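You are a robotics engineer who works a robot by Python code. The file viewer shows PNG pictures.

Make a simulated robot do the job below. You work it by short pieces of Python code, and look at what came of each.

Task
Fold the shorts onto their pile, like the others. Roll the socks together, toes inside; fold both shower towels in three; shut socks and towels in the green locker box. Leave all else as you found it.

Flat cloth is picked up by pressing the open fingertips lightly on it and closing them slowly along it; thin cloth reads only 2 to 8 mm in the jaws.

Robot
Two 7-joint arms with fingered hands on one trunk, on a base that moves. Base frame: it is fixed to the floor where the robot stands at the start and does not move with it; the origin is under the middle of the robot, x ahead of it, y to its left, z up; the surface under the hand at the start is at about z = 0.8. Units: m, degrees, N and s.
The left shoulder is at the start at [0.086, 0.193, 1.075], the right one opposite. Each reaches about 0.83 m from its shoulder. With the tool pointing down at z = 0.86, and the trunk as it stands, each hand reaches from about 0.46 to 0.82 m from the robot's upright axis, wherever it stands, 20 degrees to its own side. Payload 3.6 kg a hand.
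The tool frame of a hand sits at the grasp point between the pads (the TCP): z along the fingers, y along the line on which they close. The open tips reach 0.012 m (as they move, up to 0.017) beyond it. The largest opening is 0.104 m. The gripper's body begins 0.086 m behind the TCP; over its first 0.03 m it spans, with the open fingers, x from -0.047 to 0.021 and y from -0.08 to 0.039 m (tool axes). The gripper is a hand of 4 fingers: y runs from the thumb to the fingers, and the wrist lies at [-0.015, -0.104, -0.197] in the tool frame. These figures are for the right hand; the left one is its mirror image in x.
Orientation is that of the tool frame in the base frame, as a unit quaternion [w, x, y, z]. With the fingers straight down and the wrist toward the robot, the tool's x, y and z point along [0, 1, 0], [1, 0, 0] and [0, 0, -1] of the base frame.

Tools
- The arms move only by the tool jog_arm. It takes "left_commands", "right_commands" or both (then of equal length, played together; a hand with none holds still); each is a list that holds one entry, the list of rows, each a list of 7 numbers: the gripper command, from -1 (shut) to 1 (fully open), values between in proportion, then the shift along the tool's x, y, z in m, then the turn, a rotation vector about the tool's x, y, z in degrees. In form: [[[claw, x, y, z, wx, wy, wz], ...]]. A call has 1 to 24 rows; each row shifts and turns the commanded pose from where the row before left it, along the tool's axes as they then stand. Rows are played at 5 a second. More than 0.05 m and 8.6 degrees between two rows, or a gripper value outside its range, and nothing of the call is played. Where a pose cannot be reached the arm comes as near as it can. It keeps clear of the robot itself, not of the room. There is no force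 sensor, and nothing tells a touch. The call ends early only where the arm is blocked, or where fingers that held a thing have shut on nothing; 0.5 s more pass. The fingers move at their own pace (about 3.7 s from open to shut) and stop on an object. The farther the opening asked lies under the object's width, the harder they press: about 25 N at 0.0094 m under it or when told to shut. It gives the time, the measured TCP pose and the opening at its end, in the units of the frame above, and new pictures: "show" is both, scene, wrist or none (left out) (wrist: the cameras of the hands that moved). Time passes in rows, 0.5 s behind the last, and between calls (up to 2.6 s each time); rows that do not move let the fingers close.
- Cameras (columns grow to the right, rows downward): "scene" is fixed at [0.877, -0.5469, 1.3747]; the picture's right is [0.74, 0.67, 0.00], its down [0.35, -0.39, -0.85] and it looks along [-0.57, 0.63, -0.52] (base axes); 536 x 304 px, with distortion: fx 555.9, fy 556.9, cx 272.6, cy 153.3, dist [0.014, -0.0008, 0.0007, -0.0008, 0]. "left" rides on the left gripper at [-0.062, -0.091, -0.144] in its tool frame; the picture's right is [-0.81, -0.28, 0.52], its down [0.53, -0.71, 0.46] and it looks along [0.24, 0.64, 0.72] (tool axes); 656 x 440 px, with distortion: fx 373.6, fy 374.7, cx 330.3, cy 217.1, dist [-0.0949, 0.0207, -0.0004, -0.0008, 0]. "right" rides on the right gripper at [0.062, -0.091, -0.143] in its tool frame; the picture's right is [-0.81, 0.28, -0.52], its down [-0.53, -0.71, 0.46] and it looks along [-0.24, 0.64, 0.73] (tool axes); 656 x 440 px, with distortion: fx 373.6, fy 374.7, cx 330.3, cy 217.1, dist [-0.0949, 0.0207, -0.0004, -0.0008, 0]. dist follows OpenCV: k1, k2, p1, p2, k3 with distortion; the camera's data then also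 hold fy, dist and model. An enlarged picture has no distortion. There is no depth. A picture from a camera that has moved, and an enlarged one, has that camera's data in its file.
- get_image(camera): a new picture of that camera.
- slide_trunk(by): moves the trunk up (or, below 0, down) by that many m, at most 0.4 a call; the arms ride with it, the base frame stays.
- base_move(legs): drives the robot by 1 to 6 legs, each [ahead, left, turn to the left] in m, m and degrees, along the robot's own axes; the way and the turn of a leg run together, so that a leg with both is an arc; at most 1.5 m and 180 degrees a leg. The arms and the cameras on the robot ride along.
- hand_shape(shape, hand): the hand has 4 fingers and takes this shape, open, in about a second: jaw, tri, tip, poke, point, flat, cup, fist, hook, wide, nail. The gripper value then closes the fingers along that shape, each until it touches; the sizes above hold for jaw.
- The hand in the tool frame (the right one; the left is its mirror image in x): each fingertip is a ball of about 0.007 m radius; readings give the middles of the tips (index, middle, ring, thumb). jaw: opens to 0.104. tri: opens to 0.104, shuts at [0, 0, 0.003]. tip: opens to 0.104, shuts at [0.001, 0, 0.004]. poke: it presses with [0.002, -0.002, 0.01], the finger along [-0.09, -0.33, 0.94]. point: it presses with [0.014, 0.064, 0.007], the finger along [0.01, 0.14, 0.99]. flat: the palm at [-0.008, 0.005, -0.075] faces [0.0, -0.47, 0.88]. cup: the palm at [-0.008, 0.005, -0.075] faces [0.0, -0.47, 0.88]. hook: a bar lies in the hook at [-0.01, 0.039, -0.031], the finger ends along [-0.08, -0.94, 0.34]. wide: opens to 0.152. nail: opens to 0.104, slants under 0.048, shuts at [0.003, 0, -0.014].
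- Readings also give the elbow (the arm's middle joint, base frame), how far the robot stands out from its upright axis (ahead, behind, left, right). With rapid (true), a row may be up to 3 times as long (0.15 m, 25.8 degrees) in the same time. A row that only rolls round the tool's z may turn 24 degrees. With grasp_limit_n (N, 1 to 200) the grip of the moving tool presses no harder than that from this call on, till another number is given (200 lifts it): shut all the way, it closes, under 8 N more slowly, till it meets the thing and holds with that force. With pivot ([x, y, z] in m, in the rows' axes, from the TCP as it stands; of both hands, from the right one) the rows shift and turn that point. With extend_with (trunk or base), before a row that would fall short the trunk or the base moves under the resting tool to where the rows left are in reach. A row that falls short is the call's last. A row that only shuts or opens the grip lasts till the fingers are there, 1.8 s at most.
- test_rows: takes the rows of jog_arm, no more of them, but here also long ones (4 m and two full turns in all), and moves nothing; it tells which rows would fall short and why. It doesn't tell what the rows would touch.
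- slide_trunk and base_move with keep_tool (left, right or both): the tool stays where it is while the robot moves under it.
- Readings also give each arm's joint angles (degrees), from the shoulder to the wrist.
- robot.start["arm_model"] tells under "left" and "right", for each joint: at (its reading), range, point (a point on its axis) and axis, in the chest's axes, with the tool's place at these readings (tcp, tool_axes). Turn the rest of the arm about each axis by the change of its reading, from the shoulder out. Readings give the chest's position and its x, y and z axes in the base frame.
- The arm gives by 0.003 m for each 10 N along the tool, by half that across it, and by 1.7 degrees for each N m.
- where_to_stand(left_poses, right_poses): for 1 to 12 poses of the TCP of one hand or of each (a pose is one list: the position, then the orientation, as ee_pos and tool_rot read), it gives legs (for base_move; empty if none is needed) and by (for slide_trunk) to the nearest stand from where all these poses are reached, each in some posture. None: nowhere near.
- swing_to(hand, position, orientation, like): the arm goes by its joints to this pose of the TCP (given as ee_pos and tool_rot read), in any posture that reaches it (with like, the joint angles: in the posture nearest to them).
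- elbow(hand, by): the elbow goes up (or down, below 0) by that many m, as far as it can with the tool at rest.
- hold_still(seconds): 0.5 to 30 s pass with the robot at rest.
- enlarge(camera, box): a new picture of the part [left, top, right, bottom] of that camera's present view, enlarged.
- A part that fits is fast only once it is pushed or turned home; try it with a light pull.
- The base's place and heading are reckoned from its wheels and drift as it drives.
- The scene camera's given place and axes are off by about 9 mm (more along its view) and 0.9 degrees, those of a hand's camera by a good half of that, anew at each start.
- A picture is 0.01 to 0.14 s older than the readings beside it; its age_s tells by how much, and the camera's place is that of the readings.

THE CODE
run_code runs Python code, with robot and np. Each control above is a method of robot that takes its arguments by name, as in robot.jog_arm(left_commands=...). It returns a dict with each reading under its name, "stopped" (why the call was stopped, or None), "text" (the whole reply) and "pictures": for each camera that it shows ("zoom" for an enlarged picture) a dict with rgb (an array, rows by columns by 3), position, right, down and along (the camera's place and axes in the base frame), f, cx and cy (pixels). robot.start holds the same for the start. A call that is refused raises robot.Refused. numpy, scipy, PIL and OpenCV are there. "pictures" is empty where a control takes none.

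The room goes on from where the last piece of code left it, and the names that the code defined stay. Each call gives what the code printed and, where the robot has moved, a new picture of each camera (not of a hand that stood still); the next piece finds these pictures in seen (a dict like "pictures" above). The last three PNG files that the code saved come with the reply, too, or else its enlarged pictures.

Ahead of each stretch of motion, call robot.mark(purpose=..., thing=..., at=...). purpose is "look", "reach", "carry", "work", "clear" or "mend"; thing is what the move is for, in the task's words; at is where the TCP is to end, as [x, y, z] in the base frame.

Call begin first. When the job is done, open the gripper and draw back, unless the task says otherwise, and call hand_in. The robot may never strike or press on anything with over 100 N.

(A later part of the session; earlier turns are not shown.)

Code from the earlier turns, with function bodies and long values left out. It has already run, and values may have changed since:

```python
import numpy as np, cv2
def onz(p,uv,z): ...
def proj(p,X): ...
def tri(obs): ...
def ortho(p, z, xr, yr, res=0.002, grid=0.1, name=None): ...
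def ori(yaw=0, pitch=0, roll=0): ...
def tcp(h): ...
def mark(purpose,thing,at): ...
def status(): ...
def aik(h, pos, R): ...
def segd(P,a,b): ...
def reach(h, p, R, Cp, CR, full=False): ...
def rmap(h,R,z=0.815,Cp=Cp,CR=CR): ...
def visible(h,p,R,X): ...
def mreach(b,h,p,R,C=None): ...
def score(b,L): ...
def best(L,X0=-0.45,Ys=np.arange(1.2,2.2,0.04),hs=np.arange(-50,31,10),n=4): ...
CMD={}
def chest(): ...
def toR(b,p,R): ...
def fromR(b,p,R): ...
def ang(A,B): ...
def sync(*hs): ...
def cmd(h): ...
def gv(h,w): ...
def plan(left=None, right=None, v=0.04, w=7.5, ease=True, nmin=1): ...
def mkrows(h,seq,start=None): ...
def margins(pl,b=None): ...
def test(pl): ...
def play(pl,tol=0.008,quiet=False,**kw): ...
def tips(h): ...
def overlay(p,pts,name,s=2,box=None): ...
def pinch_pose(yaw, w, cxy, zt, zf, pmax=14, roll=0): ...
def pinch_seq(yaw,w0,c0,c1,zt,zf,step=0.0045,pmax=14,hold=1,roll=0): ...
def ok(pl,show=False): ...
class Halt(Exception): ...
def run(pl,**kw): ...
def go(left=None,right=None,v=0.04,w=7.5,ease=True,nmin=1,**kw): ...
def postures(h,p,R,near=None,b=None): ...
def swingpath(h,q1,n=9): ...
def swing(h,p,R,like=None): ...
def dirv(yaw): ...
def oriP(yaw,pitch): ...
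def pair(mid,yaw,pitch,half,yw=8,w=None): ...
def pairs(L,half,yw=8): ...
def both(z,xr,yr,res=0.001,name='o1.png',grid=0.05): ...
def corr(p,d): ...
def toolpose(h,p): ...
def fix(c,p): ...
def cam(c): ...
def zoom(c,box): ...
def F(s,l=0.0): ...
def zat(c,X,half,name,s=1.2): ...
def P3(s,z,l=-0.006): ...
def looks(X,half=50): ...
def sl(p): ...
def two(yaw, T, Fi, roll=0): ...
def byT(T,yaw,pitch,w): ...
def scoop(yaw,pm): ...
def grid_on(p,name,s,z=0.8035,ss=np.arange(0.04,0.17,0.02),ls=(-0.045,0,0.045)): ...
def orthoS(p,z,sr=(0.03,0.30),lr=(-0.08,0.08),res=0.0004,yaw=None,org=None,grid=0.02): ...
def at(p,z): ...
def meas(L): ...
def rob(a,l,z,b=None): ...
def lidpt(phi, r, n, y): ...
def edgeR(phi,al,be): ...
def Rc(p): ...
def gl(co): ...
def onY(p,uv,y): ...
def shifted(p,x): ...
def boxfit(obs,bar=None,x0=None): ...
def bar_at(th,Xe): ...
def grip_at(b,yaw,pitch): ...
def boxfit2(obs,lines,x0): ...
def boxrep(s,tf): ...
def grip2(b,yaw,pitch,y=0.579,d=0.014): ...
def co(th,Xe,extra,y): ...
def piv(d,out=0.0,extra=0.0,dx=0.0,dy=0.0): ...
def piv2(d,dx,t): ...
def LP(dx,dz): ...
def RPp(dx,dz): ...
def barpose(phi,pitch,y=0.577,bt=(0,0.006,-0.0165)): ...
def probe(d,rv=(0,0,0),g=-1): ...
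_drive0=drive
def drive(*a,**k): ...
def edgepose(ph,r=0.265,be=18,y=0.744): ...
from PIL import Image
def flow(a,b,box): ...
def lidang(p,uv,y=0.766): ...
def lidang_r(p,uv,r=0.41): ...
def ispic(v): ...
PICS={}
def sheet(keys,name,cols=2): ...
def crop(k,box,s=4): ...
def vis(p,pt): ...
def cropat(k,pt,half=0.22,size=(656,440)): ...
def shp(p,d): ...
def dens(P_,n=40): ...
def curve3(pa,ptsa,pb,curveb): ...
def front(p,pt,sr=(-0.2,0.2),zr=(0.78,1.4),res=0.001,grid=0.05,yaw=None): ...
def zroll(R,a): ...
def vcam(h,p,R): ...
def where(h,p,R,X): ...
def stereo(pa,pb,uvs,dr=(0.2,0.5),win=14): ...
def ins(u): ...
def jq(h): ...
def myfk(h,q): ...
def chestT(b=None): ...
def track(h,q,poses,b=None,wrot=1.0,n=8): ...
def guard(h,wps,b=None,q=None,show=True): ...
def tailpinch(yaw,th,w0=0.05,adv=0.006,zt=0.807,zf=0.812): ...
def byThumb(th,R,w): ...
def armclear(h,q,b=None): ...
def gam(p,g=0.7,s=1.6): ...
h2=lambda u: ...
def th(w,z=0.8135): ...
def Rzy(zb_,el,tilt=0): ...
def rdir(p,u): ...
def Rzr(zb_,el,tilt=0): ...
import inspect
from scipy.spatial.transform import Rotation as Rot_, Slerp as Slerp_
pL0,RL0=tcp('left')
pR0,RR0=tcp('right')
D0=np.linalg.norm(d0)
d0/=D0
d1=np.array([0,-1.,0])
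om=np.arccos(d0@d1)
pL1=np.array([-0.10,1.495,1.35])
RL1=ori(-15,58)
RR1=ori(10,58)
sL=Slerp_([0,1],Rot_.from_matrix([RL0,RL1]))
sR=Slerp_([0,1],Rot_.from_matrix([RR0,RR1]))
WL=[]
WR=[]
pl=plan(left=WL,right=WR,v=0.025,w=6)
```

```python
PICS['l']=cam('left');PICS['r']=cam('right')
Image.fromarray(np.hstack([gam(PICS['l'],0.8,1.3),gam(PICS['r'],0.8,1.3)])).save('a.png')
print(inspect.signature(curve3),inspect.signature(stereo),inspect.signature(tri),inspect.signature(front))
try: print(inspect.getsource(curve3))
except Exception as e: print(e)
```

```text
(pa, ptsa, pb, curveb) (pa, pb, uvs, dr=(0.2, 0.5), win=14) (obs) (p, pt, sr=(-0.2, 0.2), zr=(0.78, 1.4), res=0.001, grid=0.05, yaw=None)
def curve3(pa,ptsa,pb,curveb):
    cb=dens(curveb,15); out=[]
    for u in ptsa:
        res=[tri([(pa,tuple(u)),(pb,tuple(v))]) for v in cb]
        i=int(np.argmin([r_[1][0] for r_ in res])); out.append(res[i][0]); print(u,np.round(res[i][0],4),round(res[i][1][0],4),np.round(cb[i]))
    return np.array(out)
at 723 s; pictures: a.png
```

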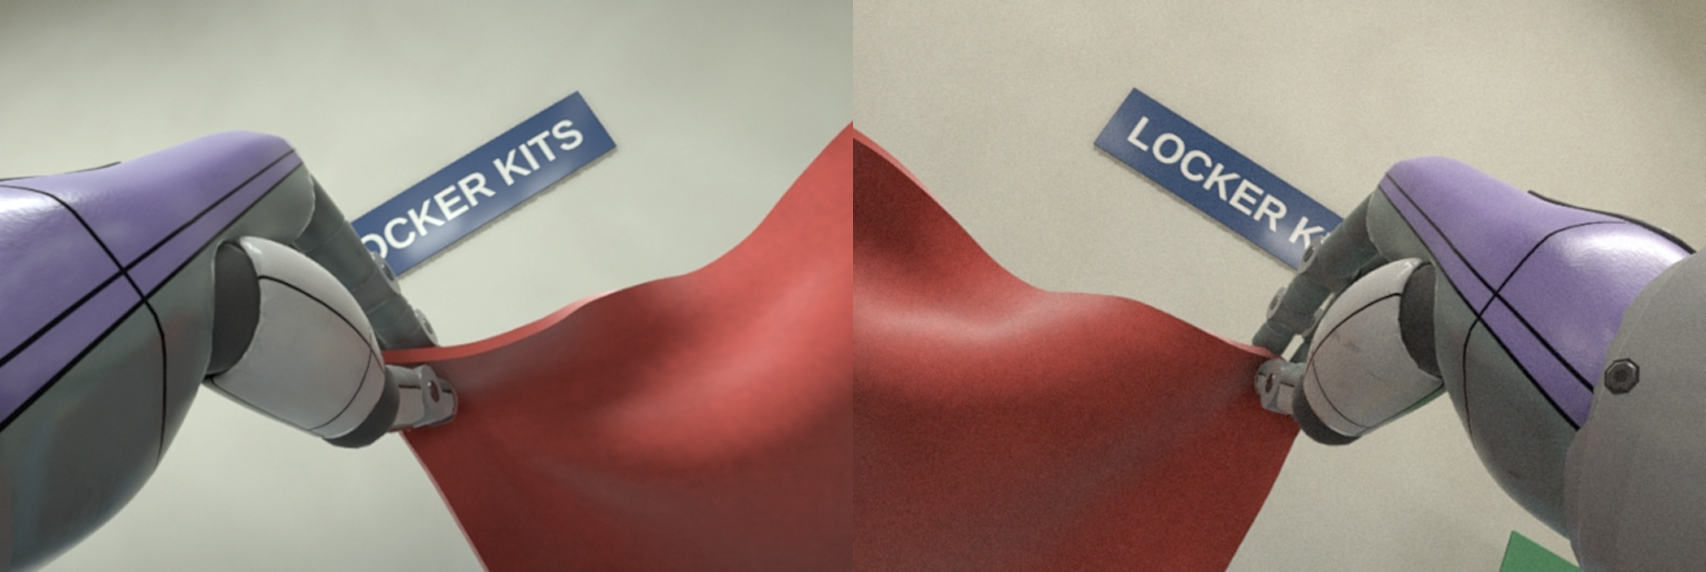

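```python
pl_,_=tcp('left');pr_,_=tcp('right')
for k in 'lr':
    print(k,[tuple(np.round(proj(PICS[k],pl_+(pr_-pl_)*s)).astype(int)) for s in np.linspace(0,1,9)])
def redmask(p):
    a=p['rgb'].astype(int); return (a[...,0]>a[...,1]*1.35+5)&(a[...,0]>a[...,2]*1.35+5)
def topedge(p,xs):
    m=redmask(p); out=[]
    for x in xs:
        ys=np.nonzero(m[:,x])[0]
        if len(ys): out.append((x,int(ys[0])))
    return out
eL=topedge(PICS['l'],list(range(340,656,20))+[655]); eR=topedge(PICS['r'],[0]+list(range(10,320,20)))
print(eL,eR)
C=curve3(PICS['l'],eL,PICS['r'],eR)
```

```text
l [(np.int64(323), np.int64(283)), (np.int64(379), np.int64(250)), (np.int64(434), np.int64(217)), (np.int64(488), np.int64(184)), (np.int64(539), np.int64(153)), (np.int64(588), np.int64(122)), (np.int64(633), np.int64(94)), (np.int64(677), np.int64(66)), (np.int64(721), np.int64(39))]
r [(np.int64(-81), np.int64(29)), (np.int64(-31), np.int64(60)), (np.int64(17), np.int64(91)), (np.int64(66), np.int64(122)), (np.int64(117), np.int64(154)), (np.int64(169), np.int64(187)), (np.int64(222), np.int64(219)), (np.int64(275), np.int64(252)), (np.int64(327), np.int64(284))]
[(340, 267), (360, 264), (380, 259), (400, 252), (420, 243), (440, 234), (460, 229), (480, 222), (500, 217), (520, 213), (540, 206), (560, 193), (580, 177), (600, 153), (620, 129), (640, 108), (655, 94)] [(0, 99), (10, 105), (30, 120), (50, 139), (70, 161), (90, 181), (110, 202), (130, 216), (150, 225), (170, 226), (190, 227), (210, 229), (230, 236), (250, 245), (270, 255), (290, 262), (310, 266)]
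(340, 267) [-0.0463  1.4859  1.3476] 0.0072 [ 0. 99.]
(360, 264) [-5.5406  1.562   1.3106] 0.0 [298. 264.]
(380, 259) [2.275  1.3048 1.3269] 0.0003 [274. 256.]
(400, 252) [0.5237 1.38   1.3325] 0.0001 [234. 238.]
(420, 243) [0.2957 1.3749 1.333 ] 0.0001 [219. 232.]
(440, 234) [-0.0926  1.4345  1.3422] 0.0 [ 17. 110.]
(460, 229) [-0.0801  1.4211  1.3386] 0.0 [ 47. 136.]
(480, 222) [-0.0814  1.4105  1.3363] 0.0 [ 59. 149.]
(500, 217) [-0.0779  1.3986  1.3328] 0.0 [ 77. 168.]
(520, 213) [-0.0213  1.3624  1.3235] 0.0 [155. 225.]
(540, 206) [-0.0656  1.3702  1.3251] 0.0 [121. 209.]
(560, 193) [-0.081   1.3647  1.3269] 0.0 [119. 209.]
(580, 177) [-0.1033  1.3647  1.3306] 0.0 [105. 196.]
(600, 153) [-0.1299  1.3688  1.3371] 0.0 [ 77. 168.]
(620, 129) [-0.0936  1.3246  1.3391] 0.0 [190. 227.]
(640, 108) [-0.1637  1.373   1.3449] 0.0 [ 27. 118.]
(655, 94) [-0.1072  1.3091  1.3449] 0.0 [218. 232.]
at 723 s; pictures: none, as the robot has not moved
```

```python
def onX(p,uv,X):
    o=np.array(p['position']); d=rdir(p,*uv) if len(inspect.signature(rdir).parameters)==3 else rdir(p,uv)
    return o+d*(X-o[0])/d[0]
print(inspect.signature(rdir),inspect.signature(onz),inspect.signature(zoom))
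m=redmask(PICS['l'])
for y in (335,360,390,420,438):
    x=np.nonzero(m[y])[0][0]; print('L',(x,y),np.round(onX(PICS['l'],(x,y),-0.10),3))
m=redmask(PICS['r'])
for y in (335,360,390,420,438):
    x=np.nonzero(m[y])[0][-1]; print('R',(x,y),np.round(onX(PICS['r'],(x,y),-0.10),3))
for u in [(300,270),(320,268),(340,267)]: print('Ltop',np.round(onX(PICS['l'],u,-0.10),3))
for u in [(322,272),(310,266),(290,262)]: print('Rtop',np.round(onX(PICS['r'],u,-0.10),3))
za=zoom('left',[240,210,420,370]); zb=zoom('right',[230,210,410,370])
sheet([za,zb],'a.png')
```

```text
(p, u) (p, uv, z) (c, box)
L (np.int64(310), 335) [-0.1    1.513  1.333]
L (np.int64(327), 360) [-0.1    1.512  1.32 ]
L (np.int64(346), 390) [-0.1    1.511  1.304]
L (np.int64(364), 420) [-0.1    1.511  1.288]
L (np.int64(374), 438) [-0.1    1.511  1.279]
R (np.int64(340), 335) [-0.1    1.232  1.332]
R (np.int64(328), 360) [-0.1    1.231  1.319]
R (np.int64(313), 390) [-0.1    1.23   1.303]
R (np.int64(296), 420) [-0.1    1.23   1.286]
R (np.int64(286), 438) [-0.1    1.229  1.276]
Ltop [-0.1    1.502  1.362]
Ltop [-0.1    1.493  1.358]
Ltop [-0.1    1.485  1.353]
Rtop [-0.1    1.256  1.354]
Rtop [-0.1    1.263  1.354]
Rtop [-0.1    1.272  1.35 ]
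at 724 s; pictures: a.png
```

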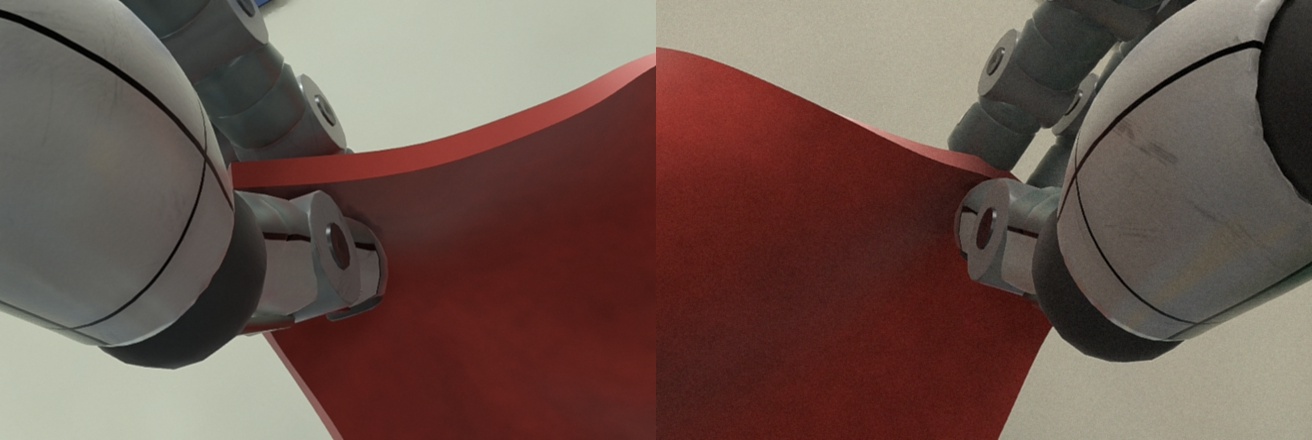

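```python
YC=1.365; HW=0.134
def twoR(x,z,pitch,yc=None,hw=None,yl=-15,yr=12,wl=0,wr=0):
    yc=YC if yc is None else yc; hw=HW if hw is None else hw
    return (np.array([x,yc+hw,z]),ori(yl,pitch),wl),(np.array([x,yc-hw,z]),ori(yr,pitch),wr)
seqA=[(-0.22,1.345,58),(-0.275,1.31,56),(-0.285,1.22,50),(-0.28,1.13,45),(-0.2,1.08,45),(-0.06,1.055,48),(0.135,1.055,52),(0.12,0.95,42),(0.04,0.88,32),(-0.03,0.826,22)]
for bx in (-0.73,-0.75):
    b=np.array([bx,1.365,0.])
    print(bx)
    for h,i in (('left',0),('right',1)):
        W=[twoR(*s)[i] for s in seqA]
        guard(h,W,b)
        print([mreach(b,h,w[0],w[1]) for w in W])
```

```text
-0.73
left clear [0.477, 0.486, 0.474, 0.459, 0.396, 0.315, 0.287, 0.231, 0.185, 0.166] margin [15, 13, 1, 0, 3, 32, 45, 47, 50, 46] last q [ 118.   42. -101.   90.   30.  -34.   70.] [-0.398  1.745  1.045]
[np.float64(25.22896043905223), np.float64(13.149056284823928), np.float64(0.5742681814573416), -99, np.float64(2.054318594122549), np.float64(30.956956423131373), np.float64(46.699716168290024), np.float64(48.717870302401366), np.float64(59.763339709061455), np.float64(53.66327442462455)]
right clear [0.457, 0.465, 0.45, 0.436, 0.392, 0.315, 0.276, 0.226, 0.189, 0.167] margin [21, 13, 0, 0, 2, 31, 46, 47, 58, 54] last q [110.  42. -89.  90.  28. -41.  65.] [-0.402  0.985  1.016]
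[np.float64(24.7948409733134), np.float64(12.77542492612352), np.float64(0.1686723523500575), -99, np.float64(1.5037824252346752), np.float64(30.30288402737341), np.float64(46.5914930474824), np.float64(47.481510570105684), np.float64(58.75118135369334), np.float64(53.1637095777842)]
-0.75
left clear [0.484, 0.492, 0.48, 0.464, 0.396, 0.315, 0.289, 0.226, 0.188, 0.174] margin [16, 15, 4, 0, 7, 37, 30, 33, 47, 43] last q [ 121.   39. -104.   84.   32.  -31.   69.] [-0.407  1.731  1.053]
[np.float64(28.15532476887816), np.float64(15.56590670284524), np.float64(3.2783023131291884), -99, np.float64(6.129353248449803), np.float64(35.93270958222331), np.float64(32.116563980111835), np.float64(35.300857995914356), np.float64(56.861645128220175), np.float64(59.684707486473684)]
right clear [0.464, 0.472, 0.458, 0.439, 0.396, 0.315, 0.29, 0.228, 0.188, 0.171] margin [22, 15, 3, 0, 6, 36, 33, 36, 55, 55] last q [113.  39. -92.  84.  31. -38.  64.] [-0.411  0.997  1.023]
[np.float64(27.69475554525269), np.float64(15.165277945041197), np.float64(2.8488969875495513), -99, np.float64(5.572130924670944), np.float64(35.256826182175246), np.float64(34.57297843139298), np.float64(37.32879220149829), np.float64(55.31174667134644), np.float64(59.146175108053825)]
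at 724 s; pictures: none, as the robot has not moved
```

```python
seqA=[(-0.235,1.335,58),(-0.255,1.28,56),(-0.258,1.21,54),(-0.25,1.15,52),(-0.16,1.125,52),(-0.05,1.085,52),(0.05,1.058,54),(0.135,1.055,56),(0.12,0.95,44),(0.04,0.88,32),(-0.03,0.826,22)]
for bx in (-0.76,):
    b=np.array([bx,1.365,0.])
    print(bx)
    for h,i in (('left',0),('right',1)):
        W=[twoR(*s)[i] for s in seqA]
        guard(h,W,b)
        print([int(mreach(b,h,w[0],w[1])) for w in W])
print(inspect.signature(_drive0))
```

```text
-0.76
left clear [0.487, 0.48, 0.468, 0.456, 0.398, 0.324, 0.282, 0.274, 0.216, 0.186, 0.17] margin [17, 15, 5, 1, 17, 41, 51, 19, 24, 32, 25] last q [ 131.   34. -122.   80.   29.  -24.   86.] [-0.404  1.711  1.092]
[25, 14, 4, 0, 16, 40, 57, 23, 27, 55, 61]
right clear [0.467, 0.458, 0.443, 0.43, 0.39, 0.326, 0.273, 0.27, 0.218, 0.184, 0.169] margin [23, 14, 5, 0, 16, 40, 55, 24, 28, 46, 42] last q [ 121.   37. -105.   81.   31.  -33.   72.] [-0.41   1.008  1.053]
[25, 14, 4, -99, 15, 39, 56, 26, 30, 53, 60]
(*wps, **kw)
at 724 s; pictures: none, as the robot has not moved
```

```python
seqA=[(-0.24,1.34,55),(-0.262,1.29,50),(-0.26,1.24,46),(-0.245,1.185,42),(-0.16,1.135,46),(-0.05,1.085,50),(0.05,1.058,54),(0.135,1.055,56)]
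b=np.array([-0.76,1.365,0.])
good=True
for h,i in (('left',0),('right',1)):
    W=[twoR(*s)[i] for s in seqA]
    guard(h,W,b)
    m=[int(mreach(b,h,w[0],w[1])) for w in W]; print(m); good&=min(m)>5
if good:
    mark('work','red shower towel',[-0.2,1.245,1.35])
    r=drive((-0.76,1.365,0))
    status()
```

```text
left clear [0.494, 0.493, 0.482, 0.469, 0.421, 0.328, 0.274, 0.279] margin [15, 16, 15, 12, 20, 42, 53, 19] last q [124.  11. -86.  21.  14.   6.  72.] [-0.364  1.589  1.075]
[28, 19, 14, 11, 19, 41, 57, 23]
right clear [0.473, 0.47, 0.458, 0.441, 0.402, 0.328, 0.275, 0.27] margin [21, 19, 14, 11, 20, 41, 56, 24] last q [121.  12. -76.  26.  12.  -1.  64.] [-0.366  1.132  1.068]
[27, 19, 14, 11, 19, 40, 56, 26]
legs [[-0.102, -0.008, -0.2]] base [-0.7634  1.3631 -0.2   ]
t 725.3 base [-0.7634  1.3631 -0.2   ] chest [-0.6914  1.3644  1.0869] trunk [-0.305, 0.231]
left [-0.2004  1.4853  1.3511] z [ 0.8165 -0.2283 -0.5303] y [ 0.5116 -0.1394  0.8478] w 0.0 q [152.7, 49.8, -65.5, 109.9, 51.6, -63.4, 55.1] elb [-0.4855  1.7782  1.193 ]
right [-0.2012  1.241   1.351 ] z [ 0.8372  0.1431 -0.5278] y [0.5193 0.0945 0.8494] w 0.0074 q [148.1, 45.5, -58.7, 111.0, 45.2, -73.7, 54.9] elb [-0.4645  0.9664  1.186 ]
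at 726 s; pictures: scene, right, left
```

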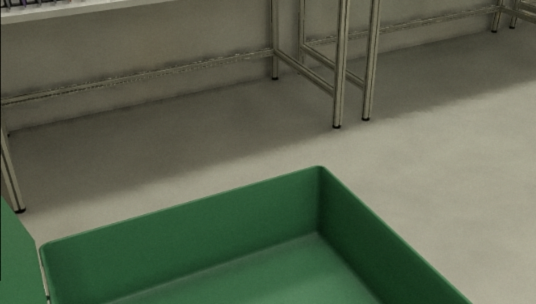

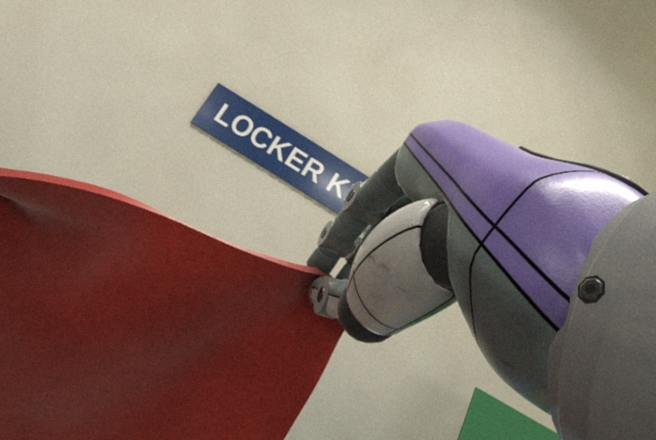

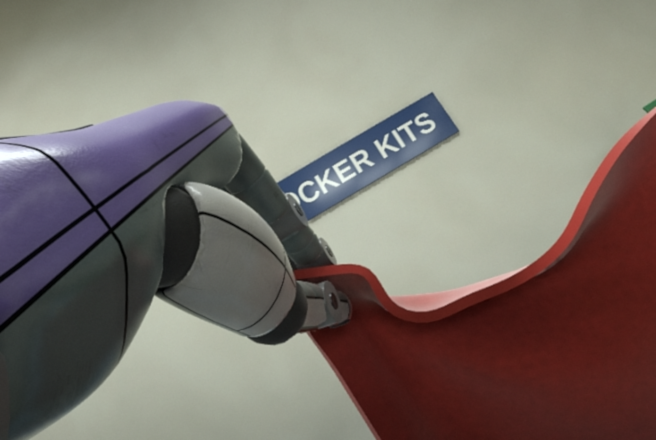

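```python
S=[twoR(-0.235,1.348,55,hw=0.13),twoR(-0.265,1.34,52)]
pl=plan(left=[s[0] for s in S],right=[s[1] for s in S],v=0.012,w=4)
if ok(pl):
    mark('work','red shower towel',S[-1][1][0]); run(pl,grasp_limit_n=15)
```

```text
left at [-0.2652  1.4995  1.3394] err [-0.2  0.5 -0.6] mm 0.1 deg, width 0.0
right at [-0.2649  1.2314  1.3399] err [ 0.1  0.4 -0.1] mm 0.1 deg, width 0.0074
at 731 s; pictures: scene, right, left
```

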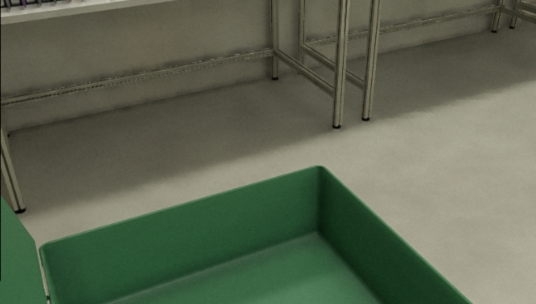

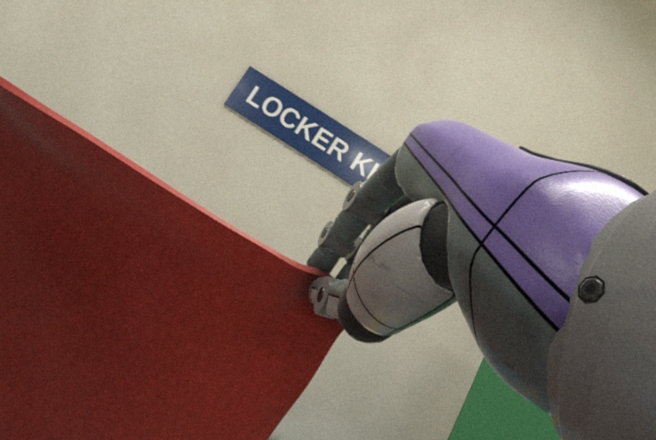

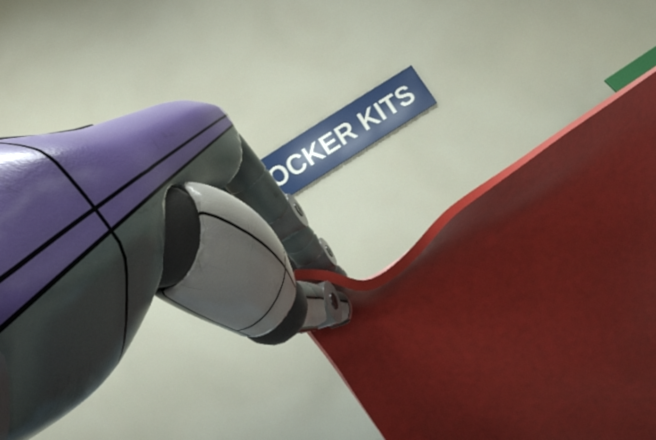

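```python
S=[twoR(*s) for s in [(-0.267,1.29,49),(-0.262,1.24,46),(-0.245,1.185,42),(-0.16,1.135,44),(-0.05,1.085,46),(0.03,1.06,48)]]
guard('left',[s[0] for s in S]);guard('right',[s[1] for s in S])
pl=plan(left=[s[0] for s in S],right=[s[1] for s in S],v=0.02,w=4)
if ok(pl):
    mark('work','red shower towel',S[-1][1][0]); run(pl,grasp_limit_n=15)
status()
```

```text
left clear [0.474, 0.461, 0.446, 0.408, 0.334, 0.3] margin [20, 14, 12, 21, 43, 52] last q [118.  38. -72.  79.  27. -30.  54.] [-0.411  1.726  1.056]
right clear [0.473, 0.459, 0.441, 0.401, 0.338, 0.294] margin [19, 14, 11, 21, 42, 53] last q [117.  37. -72.  80.  22. -34.  58.] [-0.409  1.007  1.053]
left 25 rows, margins [25, 22, 20, 17, 15, 13, 12, 11, 11, 11, 13, 16, 18, 21, 24, 27, 30, 34, 38, 42, 46, 51, 56, 59, 58]
right 25 rows, margins [24, 22, 19, 17, 15, 13, 11, 11, 11, 11, 13, 15, 18, 20, 23, 26, 30, 33, 37, 41, 46, 50, 55, 57, 57]
TEST: right hand would fall short: row 2, 3, 4, 5, 6, 7 (row 2: the arm would meet the robot's body; short by 0.011 m and 1.0 degrees; another posture of the arm reaches the last pose; with extend_with the robot looks for a place from which the rows are in reach)
left fingertips at the last pose, as now bent (base frame): [[1.394, -0.544, 1.059], [1.404, -0.553, 1.059], [1.422, -0.558, 1.058], [1.402, -0.539, 1.05]]
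right fingertips at the last pose, as now bent (base frame): [[1.151, -0.461, 1.065], [1.135, -0.456, 1.064], [1.12, -0.45, 1.064], [1.146, -0.447, 1.057]]
t 730.5 base [-0.7639  1.363  -0.2   ] chest [-0.6913  1.3645  1.0869] trunk [-0.305, 0.231]
left [-0.2652  1.4995  1.3394] z [ 0.761  -0.2032 -0.6161] y [ 0.5946 -0.1614  0.7876] w 0.0 q [152.2, 52.3, -54.9, 117.1, 61.8, -77.4, 52.2] elb [-0.4968  1.789   1.19  ]
right [-0.2649  1.2314  1.3399] z [ 0.7715  0.1657 -0.6143] y [0.6007 0.1283 0.7891] w 0.0074 q [152.0, 49.9, -54.2, 117.4, 58.7, -81.7, 54.1] elb [-0.4897  0.9477  1.194 ]
at 734 s; pictures: scene
```

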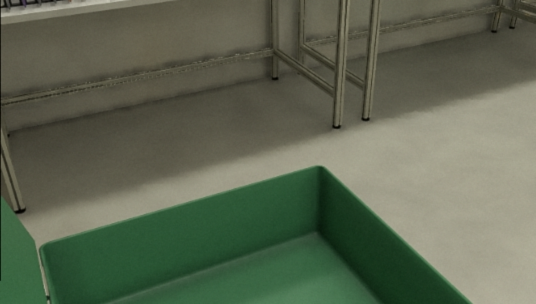

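```python
def mk(yr,pp,dx):
    return [twoR(x+dx*f,z,p+pp,yr=12+(yr-12)*f2,yl=-15-(yr-15)*f2*(yr>15)) for x,z,p,f,f2 in [(-0.267,1.29,49,1,1),(-0.262,1.24,46,1,1),(-0.245,1.185,42,1,1),(-0.16,1.135,44,0,0.6),(-0.05,1.085,46,0,0.3),(0.03,1.06,48,0,0)]]
for yr,pp,dx in [(20,0,0),(20,4,0.005),(25,3,0.005)]:
    S=mk(yr,pp,dx)
    pl=plan(left=[s[0] for s in S],right=[s[1] for s in S],v=0.022,w=5)
    print(yr,pp,dx,ok(pl))
```

```text
20 0 0 True
20 4 0.005 True
25 3 0.005 True
at 735 s; pictures: scene
```

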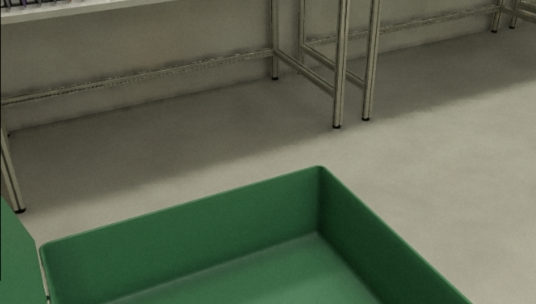

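```python
S=mk(21,3,0.003)
pl=plan(left=[s[0] for s in S],right=[s[1] for s in S],v=0.022,w=5)
if ok(pl):
    mark('work','red shower towel',S[-1][1][0]); run(pl,grasp_limit_n=15)
status()
```

```text
left at [0.0302 1.4992 1.0592] err [ 0.2  0.2 -0.8] mm 0.3 deg, width 0.0
right at [0.0296 1.2317 1.0584] err [-0.4  0.7 -1.6] mm 0.4 deg, width 0.0074
t 739.9 base [-0.7639  1.3631 -0.2   ] chest [-0.6913  1.3645  1.0865] trunk [-0.305, 0.231]
left [0.0302 1.4992 1.0592] z [ 0.7472 -0.202  -0.6332] y [ 0.6123 -0.1615  0.774 ] w 0.0 q [114.1, 37.8, -68.5, 79.8, 20.9, -28.9, 56.1] elb [-0.4132  1.7258  1.041 ]
right [0.0296 1.2317 1.0584] z [ 0.7562  0.1624 -0.6339] y [0.6202 0.1312 0.7734] w 0.0074 q [112.9, 36.3, -66.8, 81.0, 16.4, -33.6, 58.7] elb [-0.4106  1.0084  1.035 ]
at 740 s; pictures: scene, right, left
```

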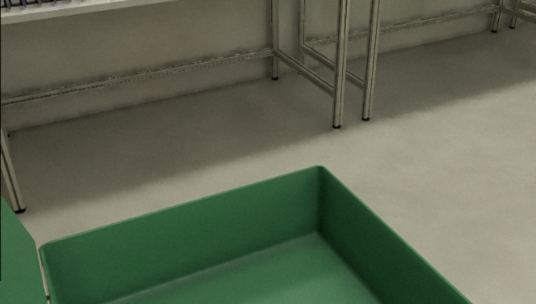

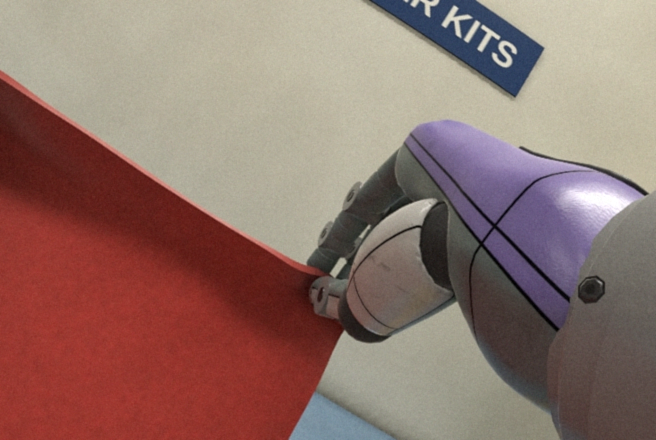

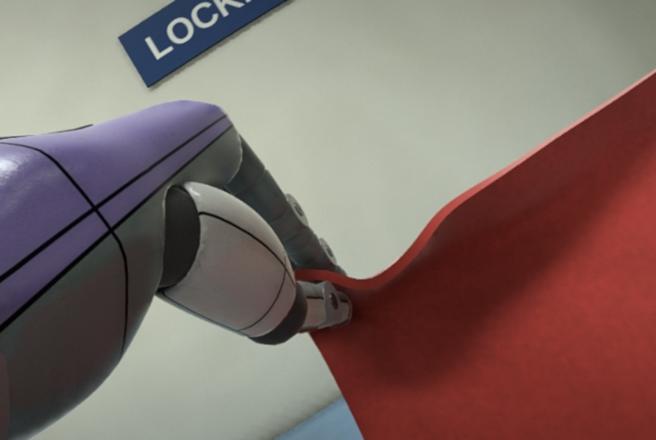

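```python
S=[twoR(*s) for s in [(0.09,1.055,54),(0.133,1.052,56),(0.133,1.01,53),(0.122,0.965,48),(0.075,0.908,40),(0.02,0.856,31),(-0.018,0.831,24),(-0.035,0.825,22)]]
guard('left',[s[0] for s in S]);guard('right',[s[1] for s in S])
pl=plan(left=[s[0] for s in S],right=[s[1] for s in S],v=0.018,w=5)
print(ok(pl,True))
```

```text
left clear [0.268, 0.273, 0.245, 0.222, 0.187, 0.167, 0.166, 0.169] margin [50, 25, 21, 29, 50, 57, 58, 58] last q [111.  39. -89.  82.  35. -35.  56.] [-0.421  1.733  1.018]
right clear [0.262, 0.265, 0.242, 0.216, 0.19, 0.174, 0.167, 0.171] margin [49, 29, 26, 32, 49, 56, 60, 61] last q [108.  38. -84.  83.  31. -39.  58.] [-0.422  1.     1.005]
left 24 rows, margins [57, 56, 53, 50, 41, 26, 24, 22, 20, 22, 27, 31, 37, 44, 48, 50, 52, 54, 56, 57, 58, 59, 61, 61]
right 24 rows, margins [57, 55, 52, 49, 44, 30, 28, 27, 25, 27, 30, 34, 40, 45, 48, 50, 52, 53, 55, 56, 57, 58, 60, 60]
True
at 741 s; pictures: scene
```

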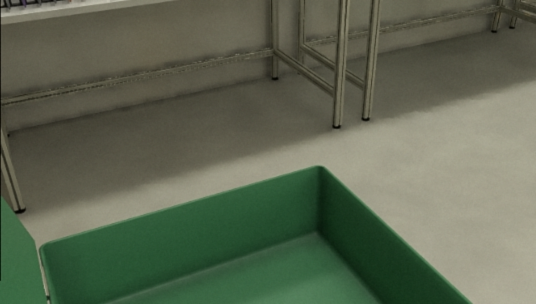

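```python
mark('work','red shower towel',S[-1][1][0]); run(pl,grasp_limit_n=15)
status()
```

```text
left at [-0.0348  1.4996  0.8246] err [ 0.2  0.6 -0.4] mm 0.3 deg, width 0.0
right at [-0.0359  1.232   0.8244] err [-0.9  1.  -0.6] mm 0.3 deg, width 0.007
t 746.7 base [-0.7639  1.3631 -0.2   ] chest [-0.6913  1.3643  1.087 ] trunk [-0.305, 0.231]
left [-0.0348  1.4996  0.8246] z [ 0.36   -0.0938 -0.9282] y [ 0.8972 -0.238   0.372 ] w 0.0 q [110.6, 39.4, -88.9, 82.3, 34.8, -34.9, 56.0] elb [-0.4219  1.7322  1.017 ]
right [-0.0359  1.232   0.8244] z [ 0.3625  0.0817 -0.9284] y [0.9081 0.1932 0.3716] w 0.007 q [107.8, 38.4, -84.5, 83.1, 31.8, -39.4, 57.3] elb [-0.4224  0.9998  1.005 ]
at 747 s; pictures: scene, right, left
```

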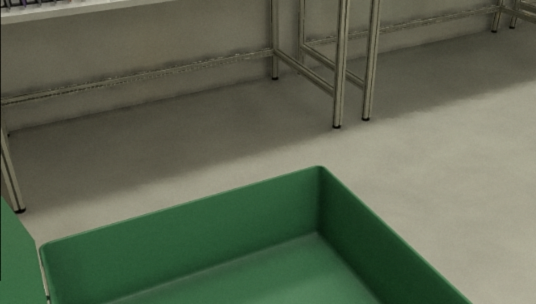

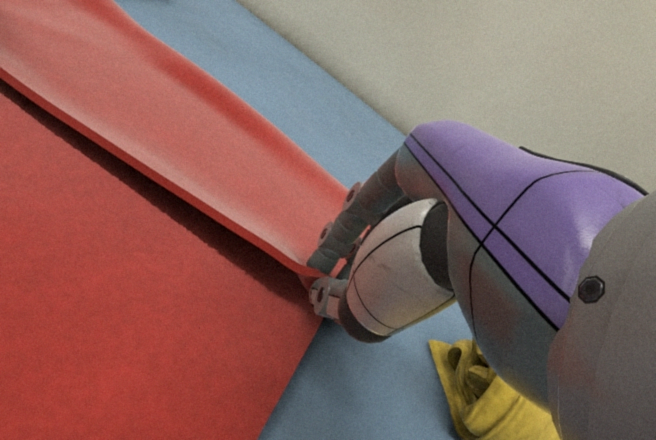

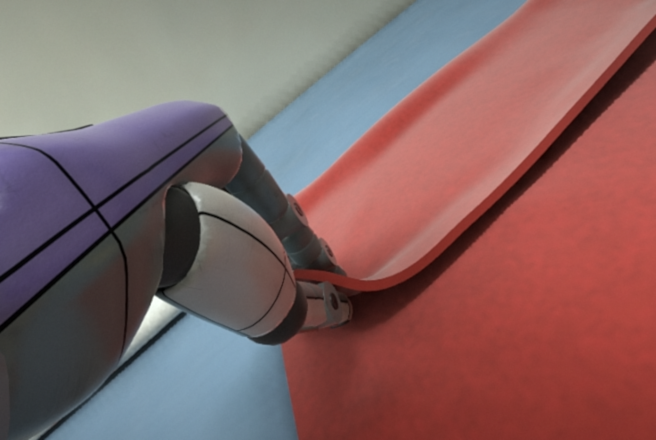

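```python
PICS['l']=cam('left');PICS['r']=cam('right')
for u in [(283,350),(290,400),(297,438)]: print('L side',np.round(onz(PICS['l'],u,0.807),3))
for u in [(320,325),(290,382),(260,438)]: print('R side',np.round(onz(PICS['r'],u,0.807),3))
for u in [(305,190),(380,120),(460,58),(525,2)]: print('L crease',np.round(onz(PICS['l'],u,0.825),3))
for u in [(340,182),(260,118),(190,60),(120,5)]: print('R crease',np.round(onz(PICS['r'],u,0.825),3))
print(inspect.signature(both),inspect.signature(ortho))
seen=dict(left=PICS['l'],right=PICS['r'])
both(0.81,(-0.25,0.3),(1.05,1.7),0.001,'a.png',0.05)
```

```text
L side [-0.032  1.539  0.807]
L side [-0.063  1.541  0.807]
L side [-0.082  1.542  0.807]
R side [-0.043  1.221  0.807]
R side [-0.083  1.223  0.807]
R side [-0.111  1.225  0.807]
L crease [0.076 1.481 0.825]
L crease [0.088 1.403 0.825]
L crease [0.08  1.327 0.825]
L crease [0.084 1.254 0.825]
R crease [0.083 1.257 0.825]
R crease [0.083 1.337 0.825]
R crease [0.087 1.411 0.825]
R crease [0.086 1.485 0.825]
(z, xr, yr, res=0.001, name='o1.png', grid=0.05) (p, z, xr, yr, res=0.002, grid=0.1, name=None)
at 747 s; pictures: a.png
```

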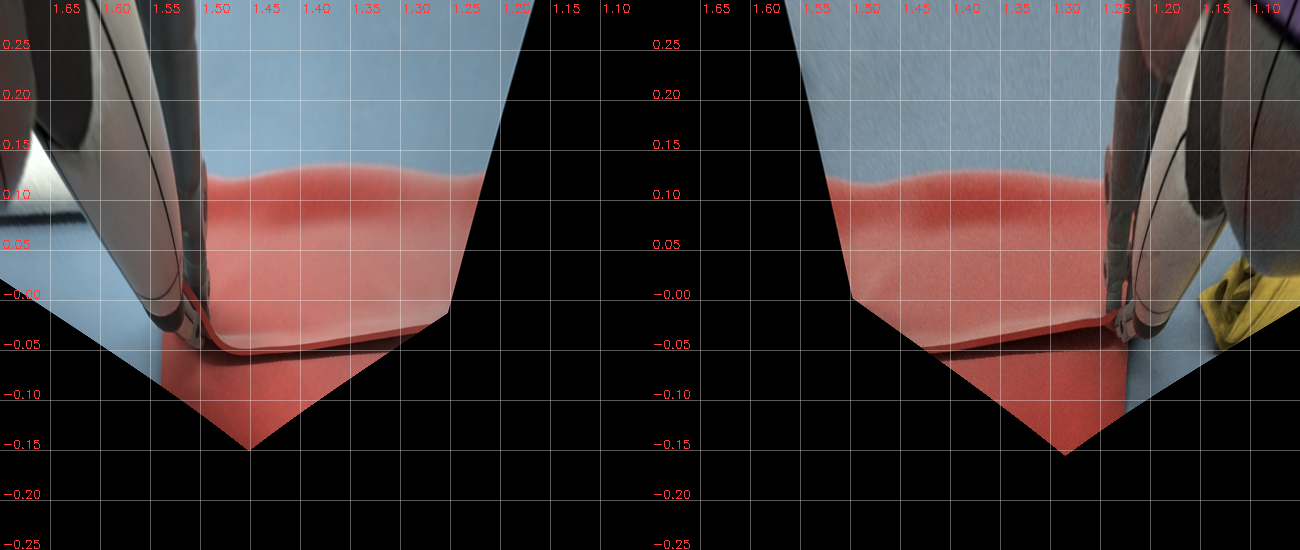

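```python
RLa=ori(-15,22);RRa=ori(12,22)
pl=plan(left=[((-0.046,1.511,0.825),RLa,0)],right=[((-0.057,1.242,0.825),RRa,0)],v=0.01,w=4)
if ok(pl):
    mark('work','red shower towel',(-0.057,1.242,0.825)); run(pl,grasp_limit_n=15)
    pl=plan(left=[((-0.048,1.511,0.829),RLa,0.04)],right=[((-0.059,1.242,0.829),RRa,0.04)],v=0.01,w=4,nmin=7)
    mark('clear','red shower towel',(-0.059,1.242,0.829)); run(pl)
status()
```

```text
left at [-0.0453  1.511   0.8253] err [0.7 0.  0.3] mm 0.2 deg, width 0.0
right at [-0.0582  1.2428  0.8248] err [-1.2  0.8 -0.2] mm 0.3 deg, width 0.007
left at [-0.0464  1.5118  0.8288] err [ 1.6  0.8 -0.2] mm 0.3 deg, width 0.0402
right at [-0.0596  1.243   0.8283] err [-0.6  1.  -0.7] mm 0.4 deg, width 0.0402
t 752.0 base [-0.7638  1.3632 -0.2   ] chest [-0.6912  1.3644  1.0868] trunk [-0.305, 0.231]
left [-0.0464  1.5118  0.8288] z [ 0.36   -0.0938 -0.9282] y [ 0.8972 -0.238   0.372 ] w 0.0402 q [111.9, 42.7, -90.5, 86.2, 34.5, -35.0, 57.6] elb [-0.4305  1.7471  1.023 ]
right [-0.0596  1.243   0.8283] z [ 0.3608  0.0812 -0.9291] y [0.9088 0.1934 0.3698] w 0.0402 q [106.4, 40.3, -83.0, 90.5, 28.4, -44.3, 60.6] elb [-0.4292  0.992   1.001 ]
at 752 s; pictures: scene, right, left
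```

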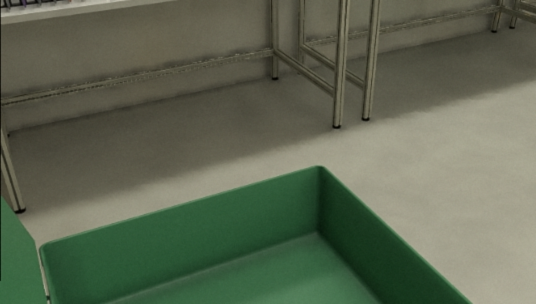

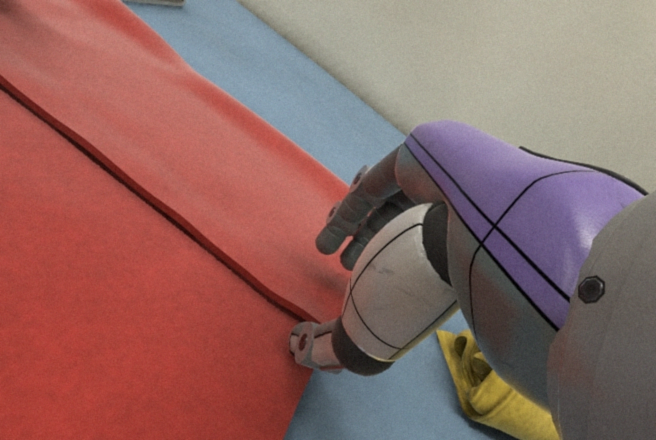

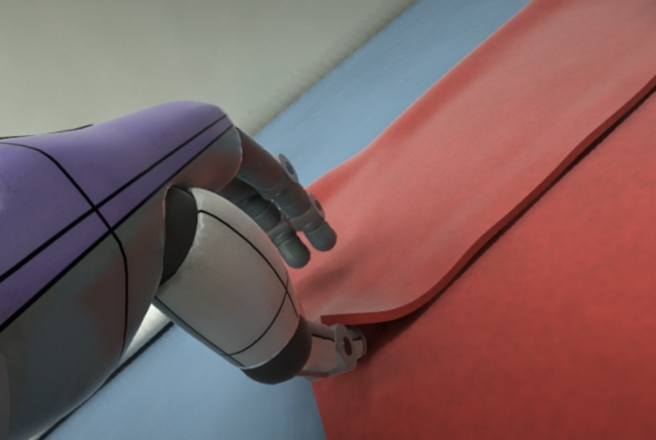

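```python
WL=[((-0.075,1.513,0.832),RLa,0.045),((-0.14,1.518,0.86),ori(-13,20),0.05),((-0.24,1.525,0.872),ori(-10,15),0.05)]
WR=[((-0.085,1.243,0.832),RRa,0.045),((-0.145,1.247,0.86),ori(11,20),0.05),((-0.24,1.252,0.872),ori(10,15),0.05)]
guard('left',WL);guard('right',WR)
pl=plan(left=WL,right=WR,v=0.025,w=4)
if ok(pl):
    mark('reach','red shower towel',WR[-1][0]); run(pl)
status()
```

```text
left clear [0.182, 0.23, 0.296] margin [49, 32, 10] last q [114.  64. -88. 134.  34. -65.  72.] [-0.515  1.825  1.049]
right clear [0.18, 0.234, 0.296] margin [46, 30, 11] last q [108.  54. -81. 133.  31. -75.  73.] [-0.476  0.936  1.023]
left at [-0.239   1.5246  0.8719] err [ 1.  -0.4 -0.1] mm 0.3 deg, width 0.0495
right at [-0.241   1.2526  0.8718] err [-1.   0.6 -0.2] mm 0.3 deg, width 0.0495
t 754.2 base [-0.7638  1.3631 -0.2   ] chest [-0.6913  1.3643  1.0874] trunk [-0.305, 0.231]
left [-0.239   1.5246  0.8719] z [ 0.2589 -0.0472 -0.9648] y [ 0.9499 -0.1684  0.2631] w 0.0495 q [112.0, 64.3, -85.8, 133.5, 33.4, -65.2, 70.9] elb [-0.5155  1.8258  1.045 ]
right [-0.241   1.2526  0.8718] z [ 0.2554  0.0498 -0.9655] y [0.9512 0.1659 0.2602] w 0.0495 q [107.5, 54.2, -80.7, 133.2, 31.1, -74.9, 73.4] elb [-0.4767  0.9354  1.022 ]
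at 754 s; pictures: scene, right, left
```

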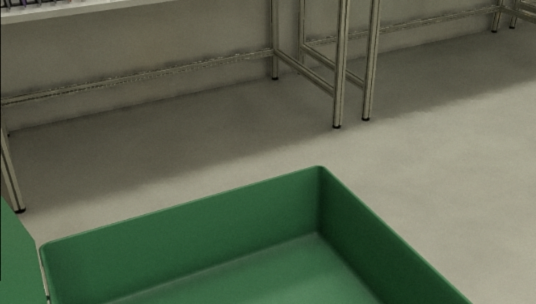

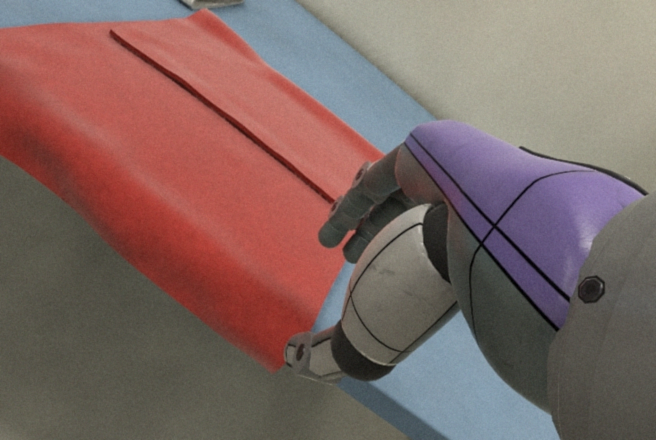

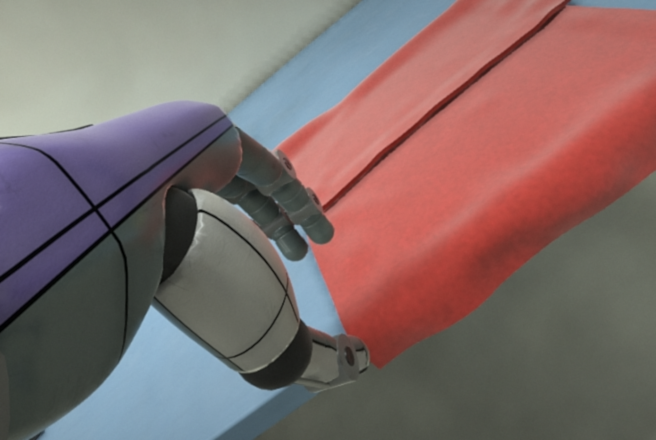

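```python
PICS['l']=cam('left');PICS['r']=cam('right')
PICS['l_t']=PICS['l'];PICS['r_t']=PICS['r']
za=zoom('left',[250,270,490,440]); zb=zoom('right',[190,270,430,440])
seen=dict(left=PICS['l'],right=PICS['r'])
both(0.805,(-0.32,0.2),(1.1,1.7),0.001,'b.png',0.05)
sheet([za,zb],'a.png')
print(za['rgb'].shape)
```

```text
(444, 656, 3)
at 754 s; pictures: b.png, a.png
```

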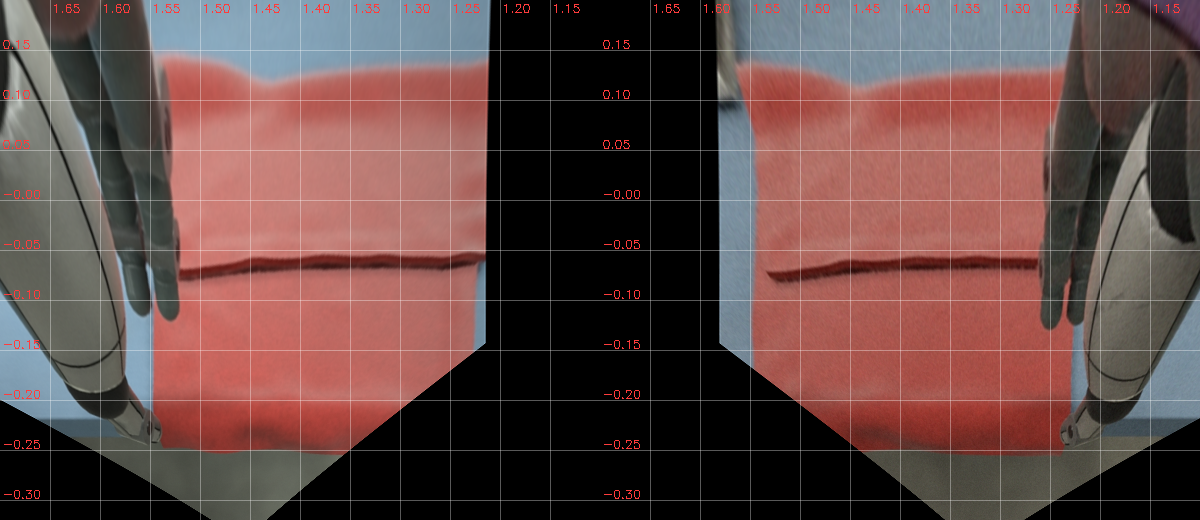

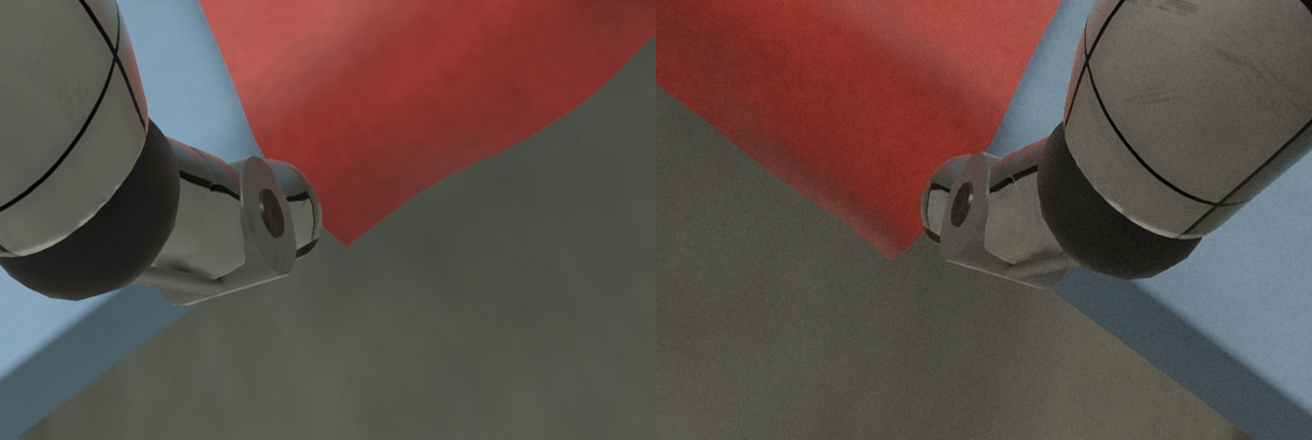

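```python
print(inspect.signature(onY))
for u in [(200,2),(230,80),(262,155)]: print('L side',np.round(onz(za,(u[0],u[1]*444/440),0.808),4))
for u in [(1058-656,2),(1025-656,78),(990-656,148)]: print('R side',np.round(onz(zb,(u[0],u[1]*444/440),0.808),4))
for u in [(0,380),(130,285)]: print('L edge',np.round(onz(za,(u[0],u[1]*444/440),0.8015),4))
for u in [(1145-656,283),(1310-656,407)]: print('R edge',np.round(onz(zb,(u[0],u[1]*444/440),0.8015),4))
cl=(348,247*444/440); cr=(893-656,261*444/440)
for z in (0.80,0.79,0.78,0.77,0.76): print(z,np.round(onz(za,cl,z),4),np.round(onz(zb,cr,z),4))
print(PICS['l']['position'],PICS['r']['position'])
for u in [(112,36),(200,100),(300,175)]: print('flap edge',np.round(onz(PICS['r'],u,0.811),4))
for u in [(565,3),(480,78),(400,143),(330,207)]: print('flap edge',np.round(onz(PICS['l'],u,0.811),4))
```

```text
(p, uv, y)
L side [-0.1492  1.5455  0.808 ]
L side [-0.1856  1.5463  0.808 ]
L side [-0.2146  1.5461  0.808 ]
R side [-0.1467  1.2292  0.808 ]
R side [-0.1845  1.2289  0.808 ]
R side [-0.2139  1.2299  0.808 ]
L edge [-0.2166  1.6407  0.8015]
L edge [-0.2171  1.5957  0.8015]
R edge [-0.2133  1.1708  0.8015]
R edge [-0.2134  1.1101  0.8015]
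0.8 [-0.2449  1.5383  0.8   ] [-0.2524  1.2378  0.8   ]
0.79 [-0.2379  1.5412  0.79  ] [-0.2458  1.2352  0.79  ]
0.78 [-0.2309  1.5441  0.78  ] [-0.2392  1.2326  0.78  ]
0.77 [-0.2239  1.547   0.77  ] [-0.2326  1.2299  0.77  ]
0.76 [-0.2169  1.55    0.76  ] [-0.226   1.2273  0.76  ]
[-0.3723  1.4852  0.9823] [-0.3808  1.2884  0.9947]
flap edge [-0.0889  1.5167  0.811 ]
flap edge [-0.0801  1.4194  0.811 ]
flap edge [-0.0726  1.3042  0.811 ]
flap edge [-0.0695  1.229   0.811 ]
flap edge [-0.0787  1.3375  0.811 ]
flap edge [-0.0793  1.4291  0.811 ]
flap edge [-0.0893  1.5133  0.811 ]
at 754 s; pictures: none, as the robot has not moved
```

```python
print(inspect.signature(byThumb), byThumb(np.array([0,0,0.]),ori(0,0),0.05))
YLt,YRt=1.528,1.248
def th(x,z,pitch,w,yaw=20,yl=None,yr=None,dxr=0,dzr=0):
    Rl=ori(-yaw,pitch);Rr=ori(yaw,pitch)
    return (byThumb(np.array([x,YLt if yl is None else yl,z]),Rl,w),Rl,w),(byThumb(np.array([x+dxr,YRt if yr is None else yr,z+dzr]),Rr,w),Rr,w)
for pp in (60,66,72):
    S=[th(-0.275,0.825,32,0.055,14),th(-0.275,0.785,50,0.06,18),th(-0.262,0.757,pp,0.06),th(-0.212,0.757,pp,0.06),th(-0.237,0.80,pp,0.04)]
    guard('left',[s[0] for s in S]);guard('right',[s[1] for s in S])
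    pl=plan(left=[s[0] for s in S],right=[s[1] for s in S],v=0.025,w=7)
    print(pp,ok(pl,True))
```

```text
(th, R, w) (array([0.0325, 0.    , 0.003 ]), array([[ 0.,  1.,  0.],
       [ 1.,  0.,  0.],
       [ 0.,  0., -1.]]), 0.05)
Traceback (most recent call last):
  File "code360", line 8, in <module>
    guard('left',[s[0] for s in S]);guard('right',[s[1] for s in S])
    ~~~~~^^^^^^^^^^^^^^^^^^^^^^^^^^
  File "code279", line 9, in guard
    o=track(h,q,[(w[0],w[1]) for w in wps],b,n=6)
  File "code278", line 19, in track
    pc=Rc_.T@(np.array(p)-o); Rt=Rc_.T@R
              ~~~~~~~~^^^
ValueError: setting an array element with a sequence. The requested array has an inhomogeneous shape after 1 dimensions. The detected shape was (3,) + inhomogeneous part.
at 754 s; pictures: none, as the robot has not moved
```

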